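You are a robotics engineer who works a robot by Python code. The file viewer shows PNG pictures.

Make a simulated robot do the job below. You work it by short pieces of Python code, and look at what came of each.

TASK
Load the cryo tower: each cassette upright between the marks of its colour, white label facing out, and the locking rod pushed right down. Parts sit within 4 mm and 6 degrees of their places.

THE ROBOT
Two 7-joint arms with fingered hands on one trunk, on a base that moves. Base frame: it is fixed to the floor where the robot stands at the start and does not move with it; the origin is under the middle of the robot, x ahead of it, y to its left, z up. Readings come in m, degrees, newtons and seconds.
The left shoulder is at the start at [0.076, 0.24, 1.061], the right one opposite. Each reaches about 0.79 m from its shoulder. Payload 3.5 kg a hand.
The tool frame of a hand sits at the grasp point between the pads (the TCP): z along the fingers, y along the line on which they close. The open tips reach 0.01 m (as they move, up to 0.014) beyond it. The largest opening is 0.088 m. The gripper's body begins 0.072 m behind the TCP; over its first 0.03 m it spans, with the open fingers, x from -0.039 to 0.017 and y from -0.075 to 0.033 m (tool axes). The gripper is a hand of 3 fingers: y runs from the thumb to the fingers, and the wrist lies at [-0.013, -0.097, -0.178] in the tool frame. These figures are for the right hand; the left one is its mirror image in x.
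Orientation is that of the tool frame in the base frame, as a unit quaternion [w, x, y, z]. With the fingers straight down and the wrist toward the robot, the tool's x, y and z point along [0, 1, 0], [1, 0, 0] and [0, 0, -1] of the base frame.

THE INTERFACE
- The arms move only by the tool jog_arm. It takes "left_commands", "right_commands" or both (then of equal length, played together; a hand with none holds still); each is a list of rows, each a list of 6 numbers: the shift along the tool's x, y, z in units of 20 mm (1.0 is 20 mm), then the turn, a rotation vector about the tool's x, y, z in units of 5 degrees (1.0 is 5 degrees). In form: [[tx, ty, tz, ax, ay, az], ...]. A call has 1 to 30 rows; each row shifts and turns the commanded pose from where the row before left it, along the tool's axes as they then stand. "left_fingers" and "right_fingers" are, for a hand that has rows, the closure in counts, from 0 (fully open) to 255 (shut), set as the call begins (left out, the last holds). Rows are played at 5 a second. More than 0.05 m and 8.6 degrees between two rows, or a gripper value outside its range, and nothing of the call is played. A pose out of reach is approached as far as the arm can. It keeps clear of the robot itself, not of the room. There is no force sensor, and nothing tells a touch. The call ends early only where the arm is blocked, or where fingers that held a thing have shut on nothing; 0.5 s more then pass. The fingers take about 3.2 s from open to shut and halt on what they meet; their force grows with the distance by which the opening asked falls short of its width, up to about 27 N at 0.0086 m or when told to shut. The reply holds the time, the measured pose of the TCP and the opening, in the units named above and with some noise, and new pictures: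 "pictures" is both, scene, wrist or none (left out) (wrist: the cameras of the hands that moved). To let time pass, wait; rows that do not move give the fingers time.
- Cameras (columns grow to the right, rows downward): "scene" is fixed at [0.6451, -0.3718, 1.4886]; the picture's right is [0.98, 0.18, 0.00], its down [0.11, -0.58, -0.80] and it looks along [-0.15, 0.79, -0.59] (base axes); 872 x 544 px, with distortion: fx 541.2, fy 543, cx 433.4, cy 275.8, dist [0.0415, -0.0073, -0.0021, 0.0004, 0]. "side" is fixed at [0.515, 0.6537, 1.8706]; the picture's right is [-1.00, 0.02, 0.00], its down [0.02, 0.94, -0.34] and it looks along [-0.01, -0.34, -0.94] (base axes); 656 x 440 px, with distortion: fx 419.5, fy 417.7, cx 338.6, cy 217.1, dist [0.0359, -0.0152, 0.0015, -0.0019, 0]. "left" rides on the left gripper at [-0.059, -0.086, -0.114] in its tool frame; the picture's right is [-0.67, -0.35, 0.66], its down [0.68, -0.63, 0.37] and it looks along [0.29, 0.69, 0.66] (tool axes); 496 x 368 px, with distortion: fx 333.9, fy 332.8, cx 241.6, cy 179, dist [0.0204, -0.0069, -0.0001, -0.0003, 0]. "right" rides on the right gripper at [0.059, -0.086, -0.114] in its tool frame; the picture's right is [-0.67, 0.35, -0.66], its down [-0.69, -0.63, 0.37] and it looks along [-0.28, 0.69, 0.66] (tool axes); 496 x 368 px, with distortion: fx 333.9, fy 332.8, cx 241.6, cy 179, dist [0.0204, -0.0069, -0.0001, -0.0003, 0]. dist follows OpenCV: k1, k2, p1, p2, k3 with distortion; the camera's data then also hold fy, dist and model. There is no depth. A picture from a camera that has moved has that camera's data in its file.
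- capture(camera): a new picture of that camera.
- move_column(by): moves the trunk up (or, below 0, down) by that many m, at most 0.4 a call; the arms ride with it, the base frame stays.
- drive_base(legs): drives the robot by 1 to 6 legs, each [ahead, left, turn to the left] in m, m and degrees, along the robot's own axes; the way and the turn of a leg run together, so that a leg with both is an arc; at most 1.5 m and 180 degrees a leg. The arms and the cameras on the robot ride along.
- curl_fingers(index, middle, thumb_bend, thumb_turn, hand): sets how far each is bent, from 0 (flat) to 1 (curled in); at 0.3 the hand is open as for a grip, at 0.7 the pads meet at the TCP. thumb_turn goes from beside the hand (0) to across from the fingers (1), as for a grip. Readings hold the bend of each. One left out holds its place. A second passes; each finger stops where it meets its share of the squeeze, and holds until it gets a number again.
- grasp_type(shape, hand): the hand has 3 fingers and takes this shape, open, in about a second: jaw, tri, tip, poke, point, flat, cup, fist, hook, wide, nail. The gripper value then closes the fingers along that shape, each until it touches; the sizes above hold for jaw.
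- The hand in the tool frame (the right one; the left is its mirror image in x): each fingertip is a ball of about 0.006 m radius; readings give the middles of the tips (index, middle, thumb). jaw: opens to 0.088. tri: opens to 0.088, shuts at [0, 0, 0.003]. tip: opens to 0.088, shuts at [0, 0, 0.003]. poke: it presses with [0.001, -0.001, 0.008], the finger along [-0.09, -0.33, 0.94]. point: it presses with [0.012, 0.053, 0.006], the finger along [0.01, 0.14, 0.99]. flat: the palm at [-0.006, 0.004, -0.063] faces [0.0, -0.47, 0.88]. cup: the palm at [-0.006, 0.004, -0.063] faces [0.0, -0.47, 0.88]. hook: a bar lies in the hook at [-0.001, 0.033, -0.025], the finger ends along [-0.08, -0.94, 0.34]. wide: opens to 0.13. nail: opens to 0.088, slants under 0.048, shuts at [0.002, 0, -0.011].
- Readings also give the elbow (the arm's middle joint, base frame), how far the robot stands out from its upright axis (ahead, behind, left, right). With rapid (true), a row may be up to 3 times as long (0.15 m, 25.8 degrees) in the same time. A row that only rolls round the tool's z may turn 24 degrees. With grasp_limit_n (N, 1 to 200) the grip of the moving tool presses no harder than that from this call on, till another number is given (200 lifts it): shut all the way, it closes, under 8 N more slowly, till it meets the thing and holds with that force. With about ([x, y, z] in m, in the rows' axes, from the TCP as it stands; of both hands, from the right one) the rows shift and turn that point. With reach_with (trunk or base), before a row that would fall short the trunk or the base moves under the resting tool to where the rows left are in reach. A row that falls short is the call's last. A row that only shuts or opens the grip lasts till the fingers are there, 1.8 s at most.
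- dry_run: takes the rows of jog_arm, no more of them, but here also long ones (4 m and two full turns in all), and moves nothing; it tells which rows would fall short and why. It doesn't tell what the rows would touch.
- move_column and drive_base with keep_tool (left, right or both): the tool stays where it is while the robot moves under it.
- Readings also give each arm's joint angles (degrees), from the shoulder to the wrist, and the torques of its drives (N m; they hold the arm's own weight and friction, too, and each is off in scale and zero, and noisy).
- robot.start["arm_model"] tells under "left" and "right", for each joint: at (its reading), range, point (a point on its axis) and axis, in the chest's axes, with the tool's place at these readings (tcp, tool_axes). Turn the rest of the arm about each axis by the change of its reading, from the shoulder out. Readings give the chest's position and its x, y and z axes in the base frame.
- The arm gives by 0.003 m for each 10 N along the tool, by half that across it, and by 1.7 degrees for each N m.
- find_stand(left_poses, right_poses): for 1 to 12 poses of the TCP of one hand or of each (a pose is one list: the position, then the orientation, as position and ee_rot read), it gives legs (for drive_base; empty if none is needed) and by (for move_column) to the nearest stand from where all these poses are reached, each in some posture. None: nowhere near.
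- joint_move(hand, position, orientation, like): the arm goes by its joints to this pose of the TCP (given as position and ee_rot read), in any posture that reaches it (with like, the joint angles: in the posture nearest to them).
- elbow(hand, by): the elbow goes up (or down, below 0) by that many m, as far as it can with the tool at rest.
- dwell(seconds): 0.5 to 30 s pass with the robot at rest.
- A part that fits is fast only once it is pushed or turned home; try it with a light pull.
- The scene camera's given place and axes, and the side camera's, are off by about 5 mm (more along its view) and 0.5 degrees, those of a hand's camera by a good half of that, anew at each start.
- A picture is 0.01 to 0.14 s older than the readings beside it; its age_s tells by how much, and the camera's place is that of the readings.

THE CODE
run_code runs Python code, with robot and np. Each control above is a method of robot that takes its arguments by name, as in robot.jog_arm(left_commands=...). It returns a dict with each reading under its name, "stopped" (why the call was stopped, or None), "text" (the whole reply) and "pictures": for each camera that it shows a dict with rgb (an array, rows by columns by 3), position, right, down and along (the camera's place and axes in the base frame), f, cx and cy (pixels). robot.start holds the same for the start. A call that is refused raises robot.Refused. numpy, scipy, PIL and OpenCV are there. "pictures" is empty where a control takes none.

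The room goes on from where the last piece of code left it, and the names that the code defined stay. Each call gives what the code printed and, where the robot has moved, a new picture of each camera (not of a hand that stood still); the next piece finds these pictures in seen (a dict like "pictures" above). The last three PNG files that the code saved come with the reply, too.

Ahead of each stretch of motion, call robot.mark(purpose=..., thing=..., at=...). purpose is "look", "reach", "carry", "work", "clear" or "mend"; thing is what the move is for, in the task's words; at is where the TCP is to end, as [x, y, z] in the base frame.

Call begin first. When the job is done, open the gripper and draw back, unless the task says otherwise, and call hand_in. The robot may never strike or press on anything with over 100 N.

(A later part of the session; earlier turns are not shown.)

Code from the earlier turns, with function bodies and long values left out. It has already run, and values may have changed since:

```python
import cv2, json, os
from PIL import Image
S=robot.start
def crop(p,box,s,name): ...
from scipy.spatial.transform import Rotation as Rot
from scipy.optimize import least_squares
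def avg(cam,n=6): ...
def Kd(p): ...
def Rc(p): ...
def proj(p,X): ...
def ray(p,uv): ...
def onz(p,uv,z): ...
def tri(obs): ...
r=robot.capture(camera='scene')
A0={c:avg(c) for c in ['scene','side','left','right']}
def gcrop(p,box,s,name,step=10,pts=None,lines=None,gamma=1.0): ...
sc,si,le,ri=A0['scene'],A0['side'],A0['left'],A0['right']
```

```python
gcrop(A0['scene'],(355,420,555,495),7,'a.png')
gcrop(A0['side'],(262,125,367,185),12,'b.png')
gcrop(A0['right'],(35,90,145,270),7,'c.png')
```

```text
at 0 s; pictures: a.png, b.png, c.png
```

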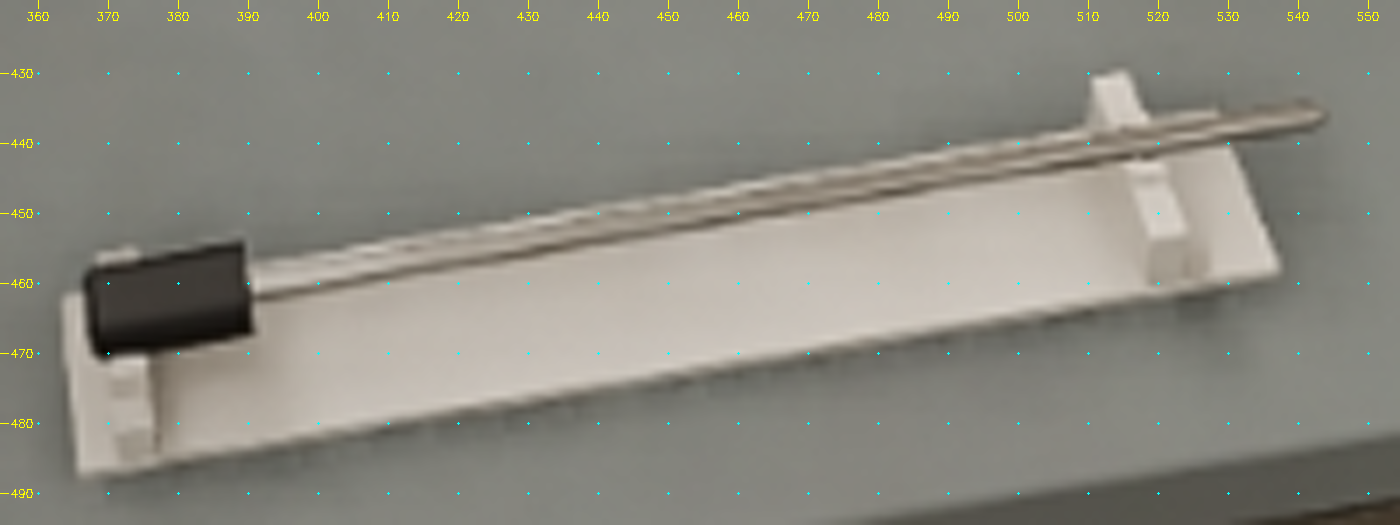

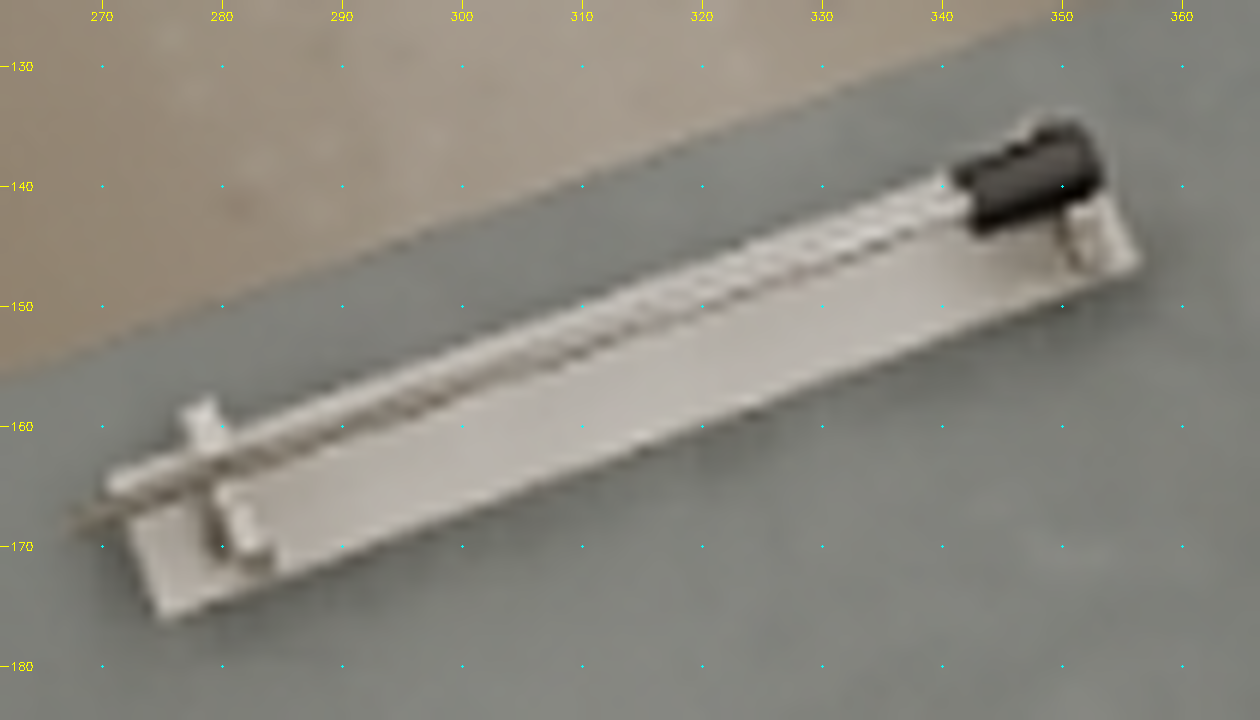

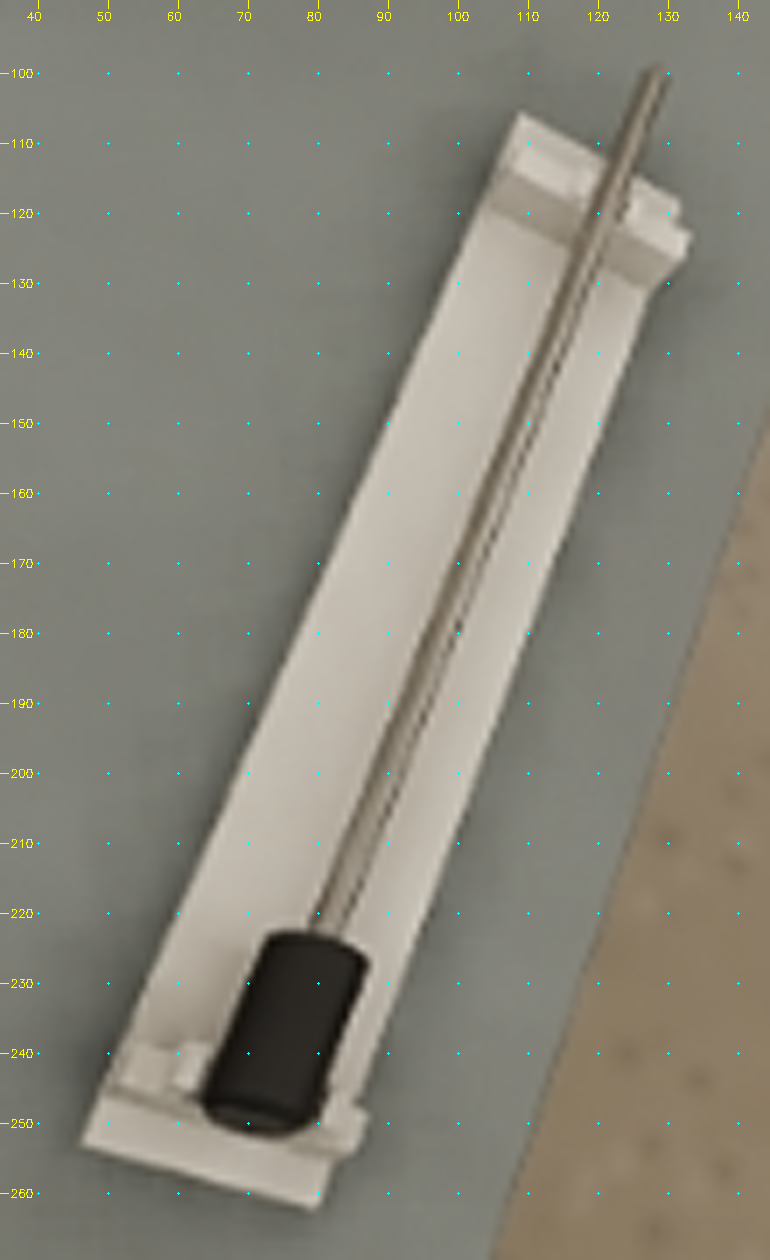

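```python
def Rq(q): return Rot.from_quat([q[1],q[2],q[3],q[0]]).as_matrix()
def qR(R):
    q=Rot.from_matrix(R).as_quat(); return [q[3],q[0],q[1],q[2]]
def tips(r,h): return np.array(r[h+'_position'])+np.array(r[h+'_fingertips'])@Rq(r[h+'_ee_rot']).T
tp=np.vstack([tips(S,'left'),tips(S,'right')])
gcrop(A0['scene'],(190,0,370,330),4,'a.png',step=20,pts=proj(sc,tp))
gcrop(A0['side'],(340,0,520,230),5,'b.png',step=20,pts=proj(si,tp))
gcrop(A0['left'],(0,0,496,368),3,'c.png',step=20,pts=proj(le,tp[:3]),gamma=.7)
print(proj(sc,tp),proj(si,tp),proj(le,tp[:3]))
```

```text
[[337.4238 124.9956]
 [341.0567 122.8374]
 [274.9875 118.691 ]
 [314.6994 298.2682]
 [310.3879 308.2485]
 [218.6802 290.2063]] [[420.1681 195.0199]
 [420.309  203.0212]
 [477.2645 196.679 ]
 [361.0131  52.3008]
 [360.4415  47.4917]
 [407.514   49.5412]] [[228.1149 166.6146]
 [213.6292 184.8258]
 [309.2745 348.2104]]
at 0 s; pictures: a.png, b.png, c.png
```

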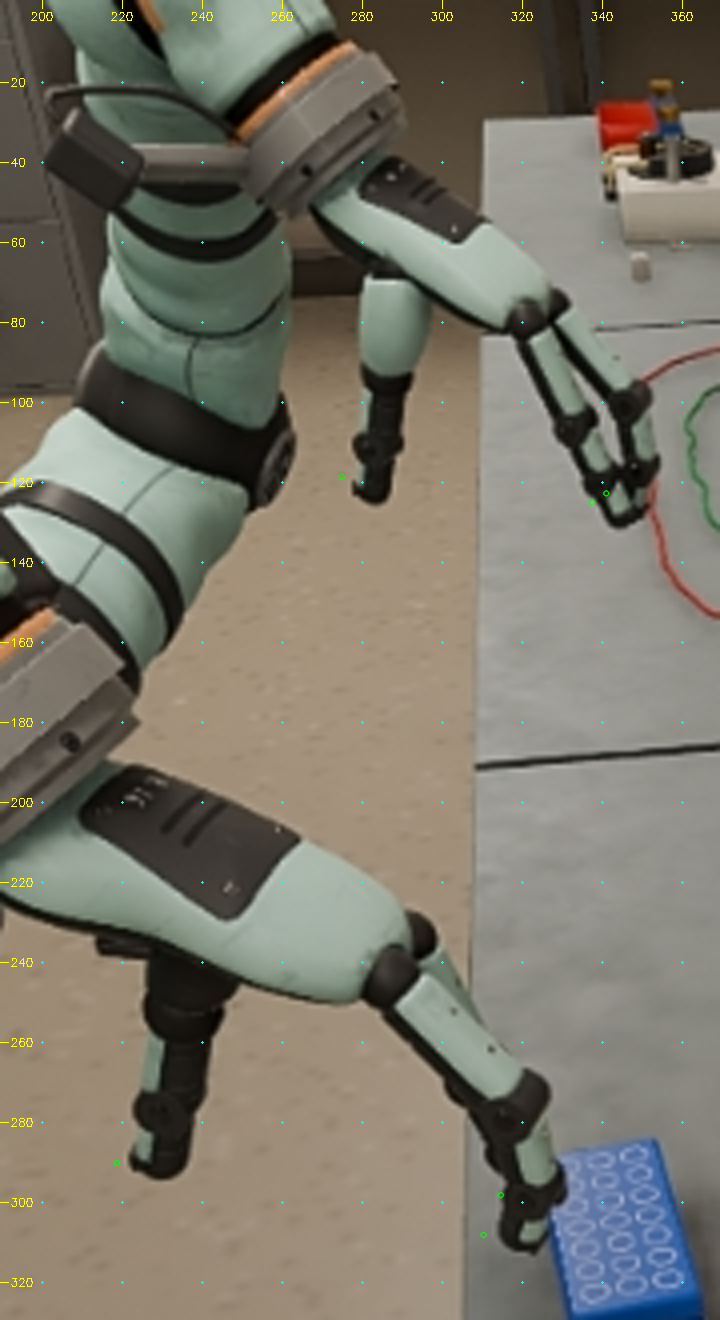

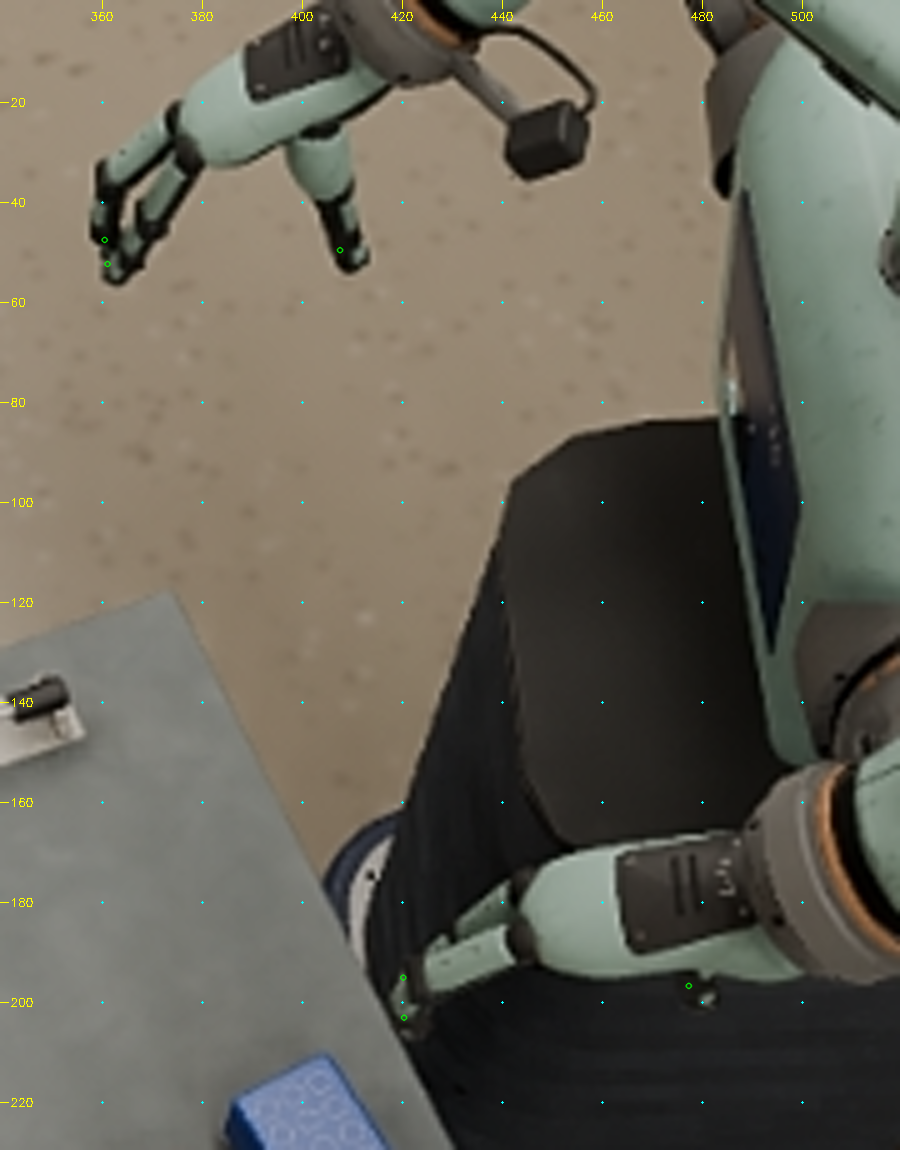

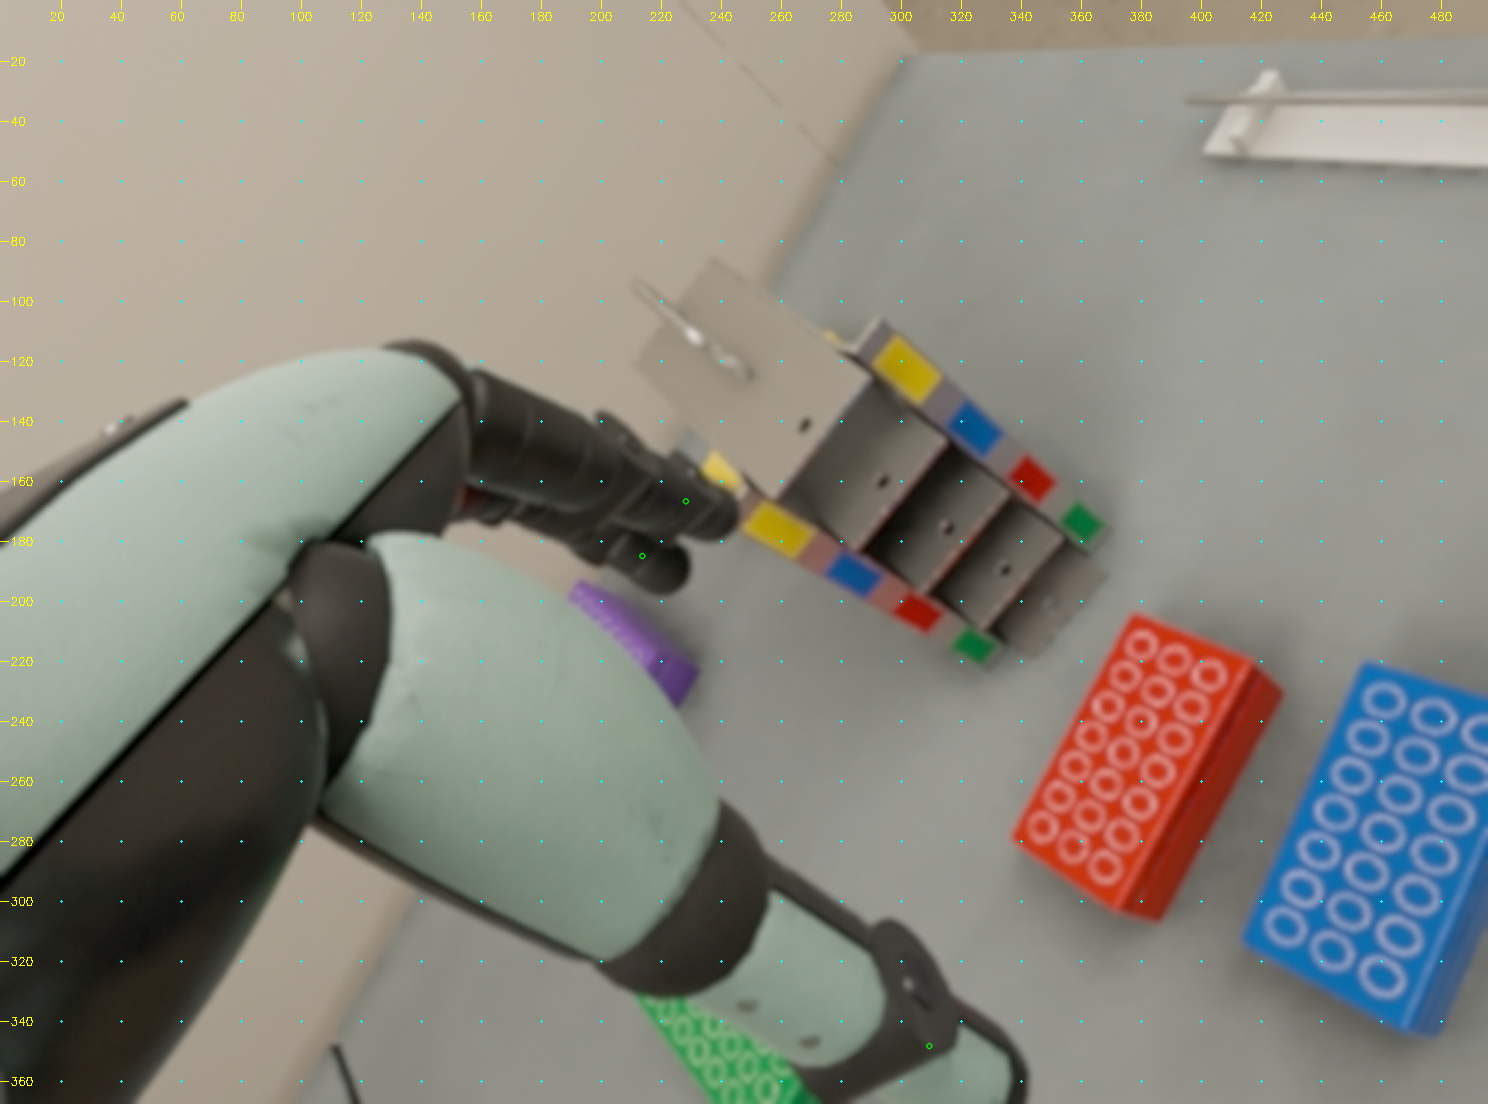

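```python
from scipy.optimize import minimize
from scipy import ndimage as ndi
def undist(p,uv):
    K,d=Kd(p); return cv2.undistortPoints(np.array(uv,float).reshape(-1,1,2),K,d)[:,0,:]
def redist(p,n):
    K,d=Kd(p); n=np.atleast_2d(n); return cv2.projectPoints(np.c_[n,np.ones(len(n))],np.zeros(3),np.zeros(3),K,d)[0][:,0,:]
G4=np.array([[-3,1],[-3,-1],[3,1],[3,-1]],float) # near-left, near-right, far-left, far-right (grid units)
def homog(a,b):
    A=[]
    for (x,y),(u,v) in zip(a,b):
        A+= [[x,y,1,0,0,0,-u*x,-u*y,-u],[0,0,0,x,y,1,-v*x,-v*y,-v]]
    return np.linalg.svd(np.array(A))[2][-1].reshape(3,3)
def app(H,x):
    y=np.c_[x,np.ones(len(x))]@H.T; return y[:,:2]/y[:,2:]
def ringfit(p,c4,ch,maskfn=None):
    im=p['rgb'][:,:,ch].astype(float)
    c4=np.array(c4,float); H=homog(undist(p,c4),G4)
    h,w=im.shape; yy,xx=np.mgrid[0:h,0:w]; uv=np.c_[xx.ravel(),yy.ravel()]
    m=(np.abs(uv-c4.mean(0))<np.ptp(c4,axis=0)*.9+8).all(1); uv=uv[m]
    n=undist(p,uv); g=app(H,n); m=(abs(g[:,0])<3.5)&(abs(g[:,1])<1.48)
    if maskfn is not None: m&=maskfn(uv)
    uv=uv[m];n=n[m];val=im[uv[:,1],uv[:,0]]
    def res(x):
        g=app(homog(undist(p,c4+x[:8].reshape(4,2)),G4),n)
        t=0
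        for du in(-1,0,1):
          for dv in (-1,0,1):
            c=np.round(g)+[du,dv]; ok=(abs(c[:,0])<=3)&(abs(c[:,1])<=1)
            d=np.hypot(g[:,0]-c[:,0],(g[:,1]-c[:,1])*1.06); t=t+ok*np.exp(-.5*((d-x[8])/x[9])**2)
        B=np.c_[t,np.ones(len(t)),g,g**2]
        return B@np.linalg.lstsq(B,val,rcond=None)[0]-val
    s=least_squares(res,np.r_[np.zeros(8)+1e-2,.38,.1],x_scale=np.r_[np.ones(8),.1,.1],jac='3-point',loss='soft_l1',f_scale=8)
    return c4+s.x[:8].reshape(4,2),s.x[8:],1-np.var(s.fun)/np.var(val)
init={('red','scene'):([(389.2,307.8),(406.9,305.4),(382.2,278),(398.5,275.6)],1),
('red','side'):([(374,236.7),(362.5,241.6),(390.8,269.8),(379,275)],1),
('red','left'):([(402.5,224.7),(380,214.8),(368,288.5),(347.2,275.4)],1),
('blue','scene'):([(348,288),(331.5,291),(356.5,319),(338.3,322.8)],0),
('blue','side'):([(412,252.3),(423,246.6),(393,221.3),(403.5,216)],0),
('blue','left'):([(428,308.4),(460.3,325.2),(461,233),(494.5,244)],0),
('yellow','scene'):([(578,281.5),(561.5,284.3),(602.3,312.5),(585.5,315.5)],2),
('yellow','side'):([(236.5,295.3),(248.8,289.3),(222.3,261.2),(234.3,255.8)],2),
('purple','side'):([(227.5,365),(230.8,379.4),(267.7,350.5),(271.4,365)],1),
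('purple','scene'):([(580.5,239),(575.5,231.3),(537.5,242.2),(533.5,234)],1),
('green','side'):([(350,368.2),(355.8,382.5),(387.5,351.3),(393.7,365.2)],0)}
RF={}
for (o,c),(c4,ch) in init.items():
    mf=None
    if (o,c)==('blue','scene'): mf=lambda uv:(uv[:,0]>332)|(uv[:,1]>303)
    if (o,c)==('purple','scene'): mf=lambda uv:(uv[:,0]>533)
    q,x,e=ringfit(A0[c],c4,ch,mf); RF[o,c]=q
    print(o,c,np.round(q-c4,2).ravel(),x,round(e,2))
for o in ['red','blue','yellow','purple']:
    X=np.array([tri([(A0[c],RF[o,c][i]) for c in ['scene','side','left'] if (o,c) in RF])[0] for i in range(4)])
    print(o,X.mean(0),np.linalg.norm(X[0]-X[1]),np.linalg.norm(X[0]-X[2]),np.degrees(np.arctan2(*(X[2]+X[3]-X[0]-X[1])[[1,0]])))
gcrop(A0['left'],(385,5,496,70),10,'a.png')
gcrop(A0['right'],(0,0,496,368),3,'b.png',step=20,pts=proj(ri,tp[3:]),gamma=.7)
gcrop(A0['scene'],(280,400,780,544),3,'c.png',step=20)
```

```text
red scene [ 0.03  0.26 -0.11  0.13 -0.1   0.13 -0.06  0.28] [0.3558 0.0836] 0.83
red side [ 0.2   0.03  0.14  0.14  0.01  0.12 -0.02  0.14] [0.3569 0.0767] 0.82
red left [ 0.13 -0.03 -0.05 -0.05 -0.08  0.12 -0.12 -0.2 ] [0.3502 0.1068] 0.9
blue scene [ 0.03  0.22 -0.44  0.27  0.01  0.19  0.03 -0.13] [0.3578 0.0808] 0.85
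blue side [-0.05  0.23 -0.04  0.07 -0.2   0.15 -0.   -0.17] [0.3572 0.0772] 0.78
blue left [ 0.11 -0.02 -0.08 -0.08 -0.02  0.09  0.36  0.32] [0.3558 0.0947] 0.96
yellow scene [-0.08 -0.21  0.78  0.09 -0.21 -0.13  0.11 -0.19] [0.3506 0.1186] 0.64
yellow side [-0.1   0.1   0.06 -0.04 -0.08  0.26  0.25  0.06] [0.3437 0.1196] 0.8
purple side [0.01 0.18 0.16 0.3  0.06 0.41 0.13 0.14] [0.3581 0.0702] 0.84
purple scene [-0.25  0.2  -0.18 -0.05  0.02 -0.   -0.11  0.11] [0.356  0.0911] 0.56
green side [ 0.15  0.09  0.12  0.03  0.05 -0.03  0.03 -0.09] [0.3559 0.0833] 0.87
red [0.4205 0.3914 0.8641] 0.03214610217539708 0.09326556383710223 112.74996222672516
blue [0.3392 0.3367 0.865 ] 0.03208294028883522 0.0930438059296557 -63.091193162164835
yellow [0.7648 0.4333 0.8688] 0.03185578861690764 0.09270078970662164 -64.80943431636376
purple [0.7202 0.6387 0.8666] 0.03199894783025118 0.09273567175421073 -162.62955545858867
at 0 s; pictures: a.png, b.png, c.png
```

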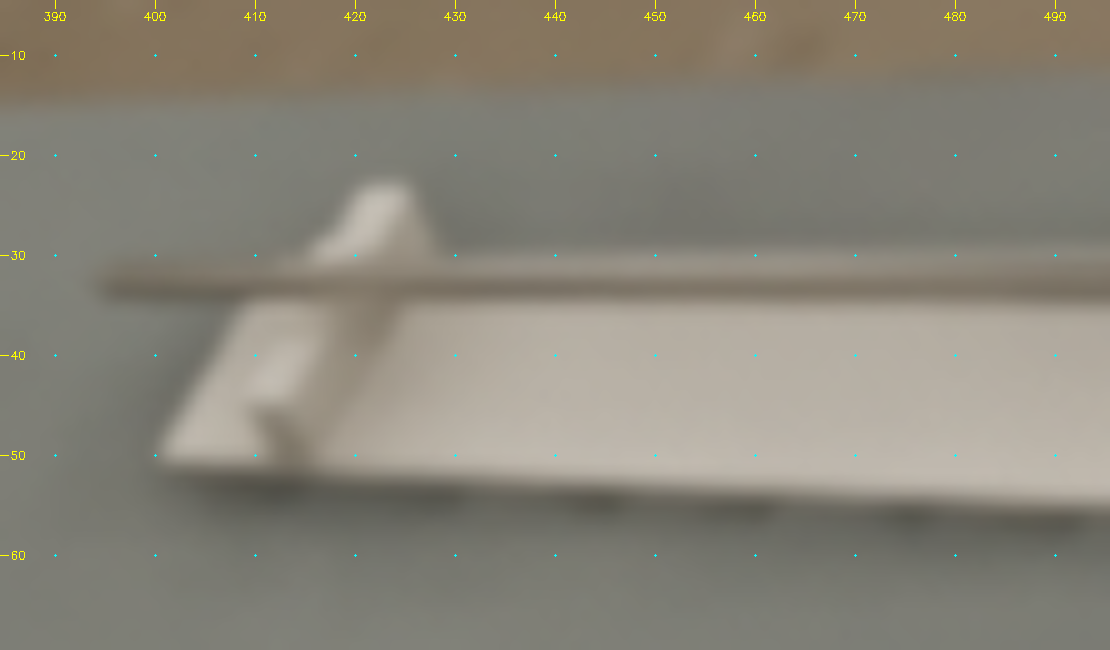

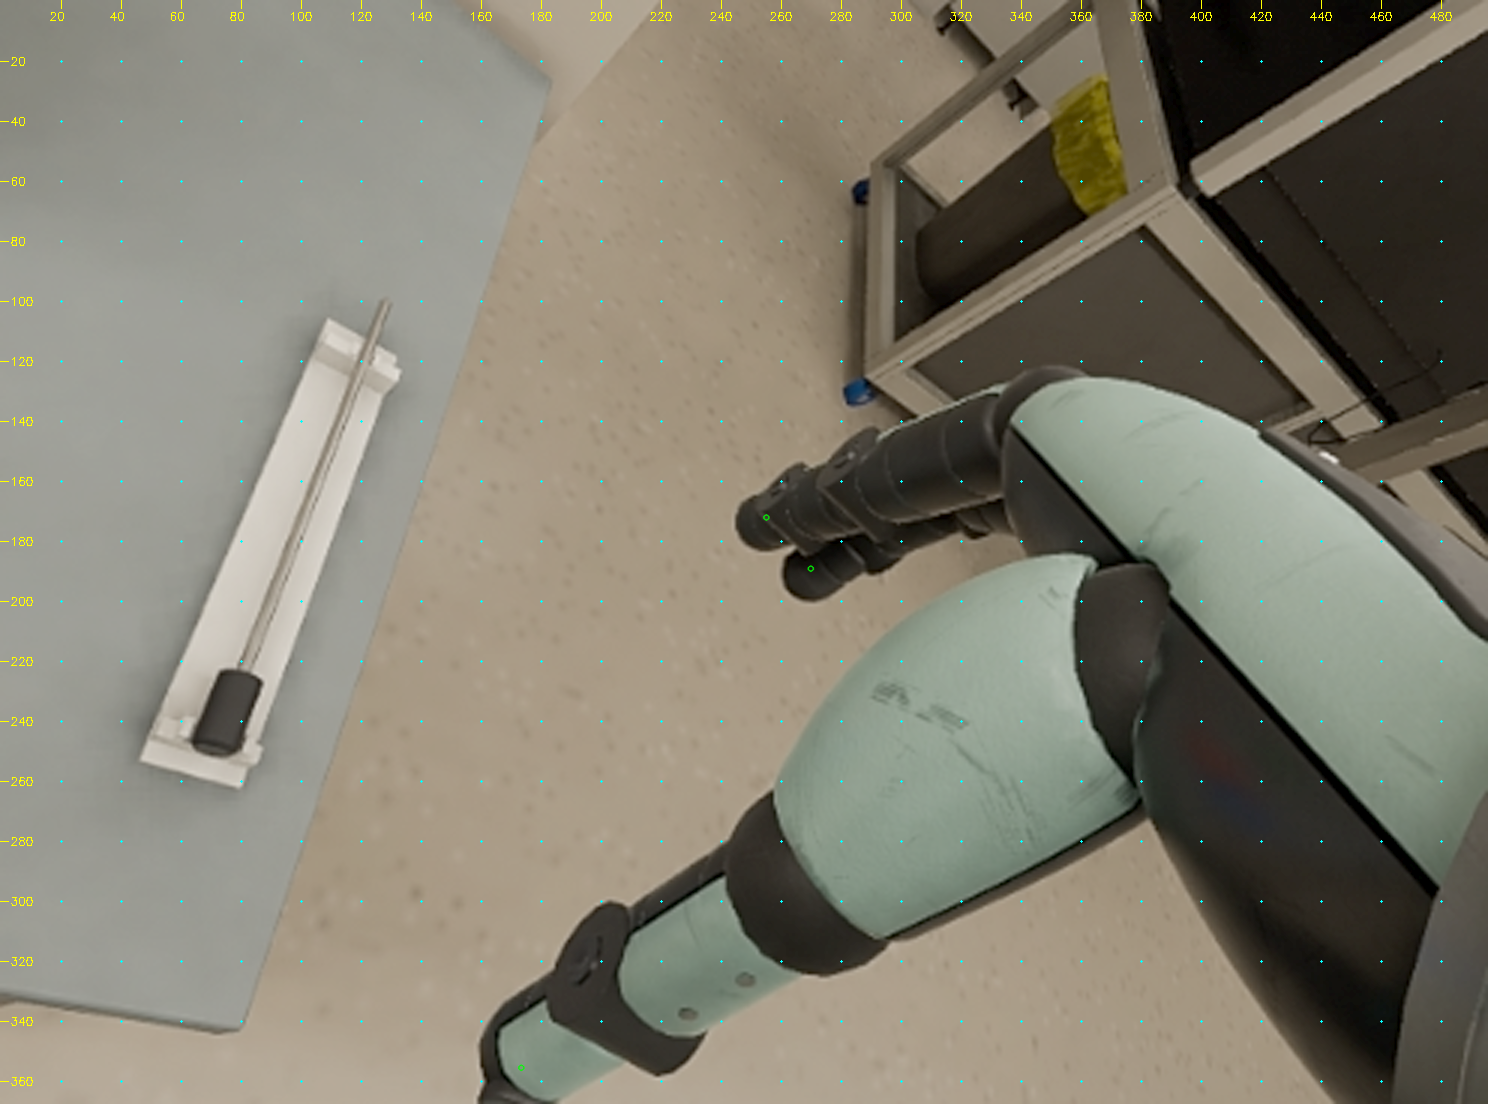

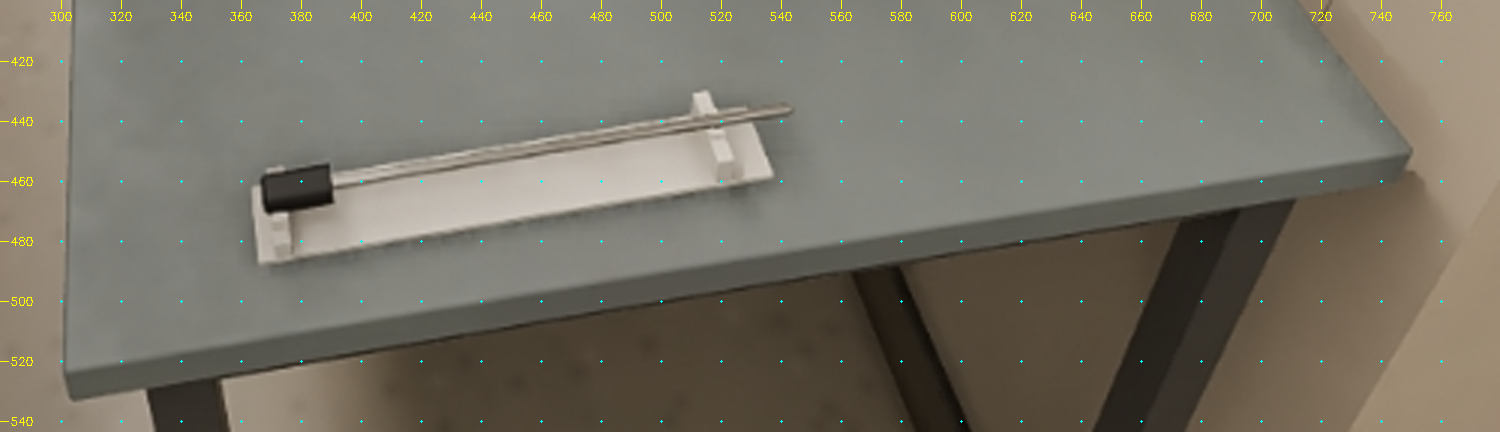

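```python
def Rz(a):
    a=np.radians(a); return np.array([[np.cos(a),-np.sin(a),0],[np.sin(a),np.cos(a),0],[0,0,1]])
def rv(v): return Rot.from_rotvec(np.radians(v)).as_matrix()
PAR={};PRI={}
def addp(n,v,sig=None):
    PAR[n]=np.atleast_1d(np.array(v,float))
    if sig is not None: PRI[n]=(PAR[n].copy(),np.ones(len(PAR[n]))*np.array(sig,float))
for c in ['scene','side']: addp('cam_'+c,np.zeros(6),[.004,.004,.007,.45,.45,.45])
for c in ['left','right']: addp('cam_'+c,np.zeros(6),[.0025,.0025,.004,.3,.3,.3])
PIC={}
def addpic(name,p,cam):
    p=dict(p);p['cam']=cam;p['name']=name;p['R']=Rc(p);PIC[name]=p
    if cam in('left','right'): addp('pn_'+name,np.zeros(6),[.0004]*3+[.06]*3)
    return p
def campose(p,P):
    o=P['cam_'+p['cam']]+P.get('pn_'+p.get('name',''),0)
    return p['position']+p['R'].T@o[:3], cv2.Rodrigues(np.radians(o[3:]))[0].T@p['R']
def cal(p,cam=None):
    if isinstance(p,str): p=PIC[p]
    q=dict(p)
    if cam: q['cam']=cam; q['R']=Rc(p)
    t,R=campose(q,PAR); q['position']=t;q['right'],q['down'],q['along']=R; return q
def fproj(p,t,R,X):
    c=(np.atleast_2d(X)-t)@R.T; x=c[:,0]/c[:,2];y=c[:,1]/c[:,2];k1,k2,p1,p2,k3=p['dist'];r2=x*x+y*y;f=1+k1*r2+k2*r2*r2
    return np.c_[p['f']*(x*f+2*p1*x*y+p2*(r2+2*x*x))+p['cx'],p['fy']*(y*f+p1*(r2+2*y*y)+2*p2*x*y)+p['cy']]
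OBS={}
def obs(pic,tag,fn,uv,sig): OBS[pic,tag]=(fn,np.atleast_2d(np.array(uv,float)),sig)
def solve(verbose=True,thr=2.5):
    names=list(PAR);idx=np.cumsum([0]+[len(PAR[n]) for n in names])
    un=lambda x:{n:x[idx[i]:idx[i+1]] for i,n in enumerate(names)}
    def res(x,rep=False):
        P=un(x);cp={n:campose(p,P) for n,p in PIC.items()};out=[]
        for (pic,tag),(fn,uv,sig) in OBS.items():
            e=fproj(PIC[pic],*cp[pic],fn(P))-uv; out.append((e/sig).ravel())
            if rep and np.abs(e/sig).max()>thr: print('  ',pic,tag,np.round(e,1).ravel())
        for n,(v,s) in PRI.items(): out.append((P[n]-v)/s)
        return np.concatenate(out)
    s=least_squares(res,np.concatenate([PAR[n] for n in names]),x_scale='jac',loss='soft_l1',f_scale=3,max_nfev=25)
    PAR.update({k:v.copy() for k,v in un(s.x).items()})
    global SD; SD=un(np.sqrt(np.diag(np.linalg.pinv(s.jac.T@s.jac,hermitian=True))))
    if verbose: res(s.x,True); print('rms',np.sqrt(np.mean(s.fun**2)))
for c in A0: addpic(c+'0',A0[c],c)
addp('grid',[.0155,.016],.002); addp('ztop',.865)
for o,v in dict(red=[.42,.391,112.7],blue=[.339,.337,-63],yellow=[.765,.433,-65],purple=[.72,.639,-162.6],green=[.43,.65,-157]).items(): addp(o,v,[.1,.1,20])
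def ringfn(o): return lambda P: np.c_[G4*P['grid'],np.zeros(4)]@Rz(P[o][2]).T+[P[o][0],P[o][1],P['ztop'][0]]
for (o,c),q in RF.items(): obs(c+'0',o,ringfn(o),q,.3 if (o,c) in[('yellow','scene'),('purple','scene')] else .15)
# tower frame: origin top hole, x into the tower, y left
addp('tower',[.526,.378,1.038,9]); addp('pitch',.055,.003); addp('tdim',[.011,.031,.13,.033],.005)
def TW(P,L): return np.atleast_2d(L)@Rz(P['tower'][3]).T+P['tower'][:3]
def holefn(ks): return lambda P:TW(P,[[0,0,-(4-k)*P['pitch'][0]] for k in ks])
obs('scene0','holes',holefn([4,3,2,1]),[(449.2,219),(449,247.3),(448.5,273.4),(448.2,298.1)],.3)
obs('left0','holes',holefn([4,3,2,1]),[(267.8,141.3),(293.8,160.2),(315.3,175.5),(334.6,189.4)],.3)
obs('side0','holes',holefn([4]),[(332.8,229.6)],.4)
def topfn(P):
    a,b,c,d=P['tdim']; return TW(P,[[-a,-b,0],[-a,b,0],[c,-d,0],[c,d,0]])
obs('scene0','top',topfn,[(442.4,229.2),(442.4,210),(532,230.1),(527.3,209.3)],.5)
obs('side0','top',topfn,[(335.6,215.2),(340.3,242.5),(268.5,224.3),(272.5,254.7)],.5)
obs('left0','top',topfn,[(290,125),(257.5,165.5),(236.5,85),(210,120.5)],.7)
addp('zt',.82,.02)
def free(n,o,sig=.5,zkey=None):
    X=tri([(cal(k),uv) for k,uv in o.items()])[0]
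    addp(n,X if zkey is None else X[:2])
    for k,uv in o.items(): obs(k,n,(lambda P:P[n]) if zkey is None else (lambda P:np.r_[P[n],P[zkey]]),uv,sig)
addp('zrest',.823,.02)
free('rest_fl',{'scene0':(528.5,435),'side0':(275,176.3),'right0':(108.8,105.5),'left0':(400.2,50.7)},zkey='zrest')
free('rest_fr',{'scene0':(537.5,457.7),'side0':(270.3,164),'right0':(132,118.5)},zkey='zrest')
free('rest_nl',{'scene0':(363.3,461.8),'side0':(356.7,146.6),'right0':(46,252.7)},zkey='zrest')
free('rest_nr',{'scene0':(365.7,486.8),'right0':(80,262.2)},zkey='zrest')
free('rodtip',{'scene0':(544,435.8),'side0':(266.7,168.3),'right0':(128.7,98.7),'left0':(393.3,32.7)},.7)
free('tab1',{'scene0':(301,523.7),'side0':(374,117.7),'right0':(80,343)},1.,zkey='zt')
free('tab2',{'scene0':(750.5,449),'right0':(184,26.5),'left0':(301,18)},1.,zkey='zt')
obs('left0','tips',lambda P:tp[:2],[(236,170.5),(220.3,188.3)],1.5)
obs('right0','tips',lambda P:tp[3:5],[(254.5,173.5),(270,190.5)],1.5)
obs('scene0','tips',lambda P:tp[[2,4,5]],[(283.5,122),(320,307),(230,288.5)],1.5)
obs('side0','tips',lambda P:tp[[3,5]],[(363,53.5),(409.5,51)],1.)
import time;t=time.time();solve();print(time.time()-t)
for k in PAR: print(k,PAR[k],'+-',SD[k])
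```

```text
rms 0.40033630624829164
2.021918773651123
cam_scene [-0.0025  0.0032 -0.0086  0.2418 -0.4682  0.117 ] +- [0.0017 0.0013 0.0024 0.0833 0.1212 0.0872]
cam_side [-0.0005 -0.0013 -0.0006  0.0686 -0.1628 -0.156 ] +- [0.0022 0.0022 0.0026 0.1264 0.1131 0.1343]
cam_left [-0.0031 -0.002   0.0029 -0.0236 -0.2598  0.0495] +- [0.0008 0.0008 0.0012 0.1496 0.1365 0.1259]
cam_right [ 0.0002 -0.0006 -0.0046  0.0101 -0.1463 -0.1462] +- [0.001  0.0009 0.0017 0.1715 0.1926 0.1747]
pn_left0 [-0.0001 -0.0001  0.     -0.0009 -0.01    0.002 ] +- [0.0004 0.0004 0.0004 0.0591 0.0593 0.059 ]
pn_right0 [ 0.     -0.     -0.      0.0004 -0.0058 -0.0058] +- [0.0004 0.0004 0.0004 0.0592 0.0593 0.0593]
grid [0.0154 0.016 ] +- [0.0001 0.0001]
ztop [0.8701] +- [0.0015]
red [  0.4192   0.3899 113.0312] +- [0.001  0.0009 0.1603]
blue [  0.3385   0.3351 -62.8586] +- [0.0009 0.0008 0.1519]
yellow [  0.7618   0.432  -64.4792] +- [0.0018 0.0013 0.2236]
purple [   0.7158    0.6369 -162.3189] +- [0.002  0.0017 0.2268]
green [   0.4423    0.6459 -158.0239] +- [0.0015 0.0016 0.2317]
tower [0.5241 0.3771 1.0431 8.9138] +- [0.0011 0.0008 0.001  0.2516]
pitch [0.0546] +- [0.0003]
tdim [0.0113 0.03   0.13   0.0326] +- [0.0005 0.0005 0.0006 0.0005]
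zt [0.8195] +- [0.0022]
zrest [0.8242] +- [0.0018]
rest_fl [0.6833 0.1462] +- [0.0015 0.0011]
rest_fr [0.6976 0.1091] +- [0.0015 0.0012]
rest_nl [0.4557 0.0576] +- [0.001 0.001]
rest_nr [0.4702 0.0206] +- [0.001  0.0011]
rodtip [0.7043 0.1331 0.845 ] +- [0.0016 0.0012 0.0019]
tab1 [ 0.4016 -0.041 ] +- [0.0012 0.0014]
tab2 [0.9964 0.1843] +- [0.0029 0.002 ]
at 0 s; pictures: none, as the robot has not moved
```

```python
def rectify(p,O,U,V,ur,vr,s=8,gamma=1.,grid=10):
    us=np.arange(ur[0],ur[1],1/s);vs=np.arange(vr[1],vr[0],-1/s)
    uu,vv=np.meshgrid(us,vs);X=np.array(O)+1e-3*(uu.reshape(-1,1)*U+vv.reshape(-1,1)*V)
    q=fproj(p,p['position'],Rc(p),X).astype(np.float32).reshape(uu.shape+(2,))
    im=cv2.remap(p['rgb'],q[...,0],q[...,1],cv2.INTER_CUBIC)
    im=np.ascontiguousarray((255*(im/255.)**gamma).astype(np.uint8))
    for u in range(int(np.ceil(ur[0]/grid))*grid,int(ur[1]),grid):
        x=int((u-ur[0])*s);cv2.putText(im,str(u),(x-10,12),0,.4,(255,255,0),1)
        for v in range(int(np.ceil(vr[0]/grid))*grid,int(vr[1]),grid):
            y=int((vr[1]-v)*s);cv2.circle(im,(x,y),1,(0,255,255),-1);cv2.putText(im,str(v),(0,y+4),0,.4,(255,255,0),1)
    return im
def save(im,n): Image.fromarray(im).save(n)
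EZ=np.array([0,0,1.])
def cframe(o): R=Rz(PAR[o][2]); return np.r_[PAR[o][:2],PAR['ztop']],R[:,0],R[:,1]
O,U,V=cframe('red')
save(np.vstack([np.hstack([rectify(cal('left0'),O,U,V,(-70,70),(-40,40),5),rectify(cal('scene0'),O,U,V,(-70,70),(-40,40),5)]),
 np.hstack([rectify(cal('side0'),*cframe('green'),(-70,70),(-40,40),5),rectify(cal('scene0'),O-.06*U,-V,EZ,(-70,70),(-65,15),5)])]),'a.png')
TO=PAR['tower'][:3];TR=Rz(PAR['tower'][3]);TA,TL=TR[:,0],TR[:,1]
save(np.hstack([rectify(cal('left0'),TO+.005*TA,-TL,EZ,(-65,65),(-240,15),4,.7),rectify(cal('scene0'),TO-.03*TL,TA,EZ,(-30,140),(-240,15),4,.7)]),'b.png')
save(np.vstack([rectify(cal('side0'),TO,TA,TL,(-30,140),(-60,60),5),rectify(cal('left0'),TO,TA,TL,(-30,140),(-60,60),5)]),'c.png')
```

```text
at 0 s; pictures: a.png, b.png, c.png
```

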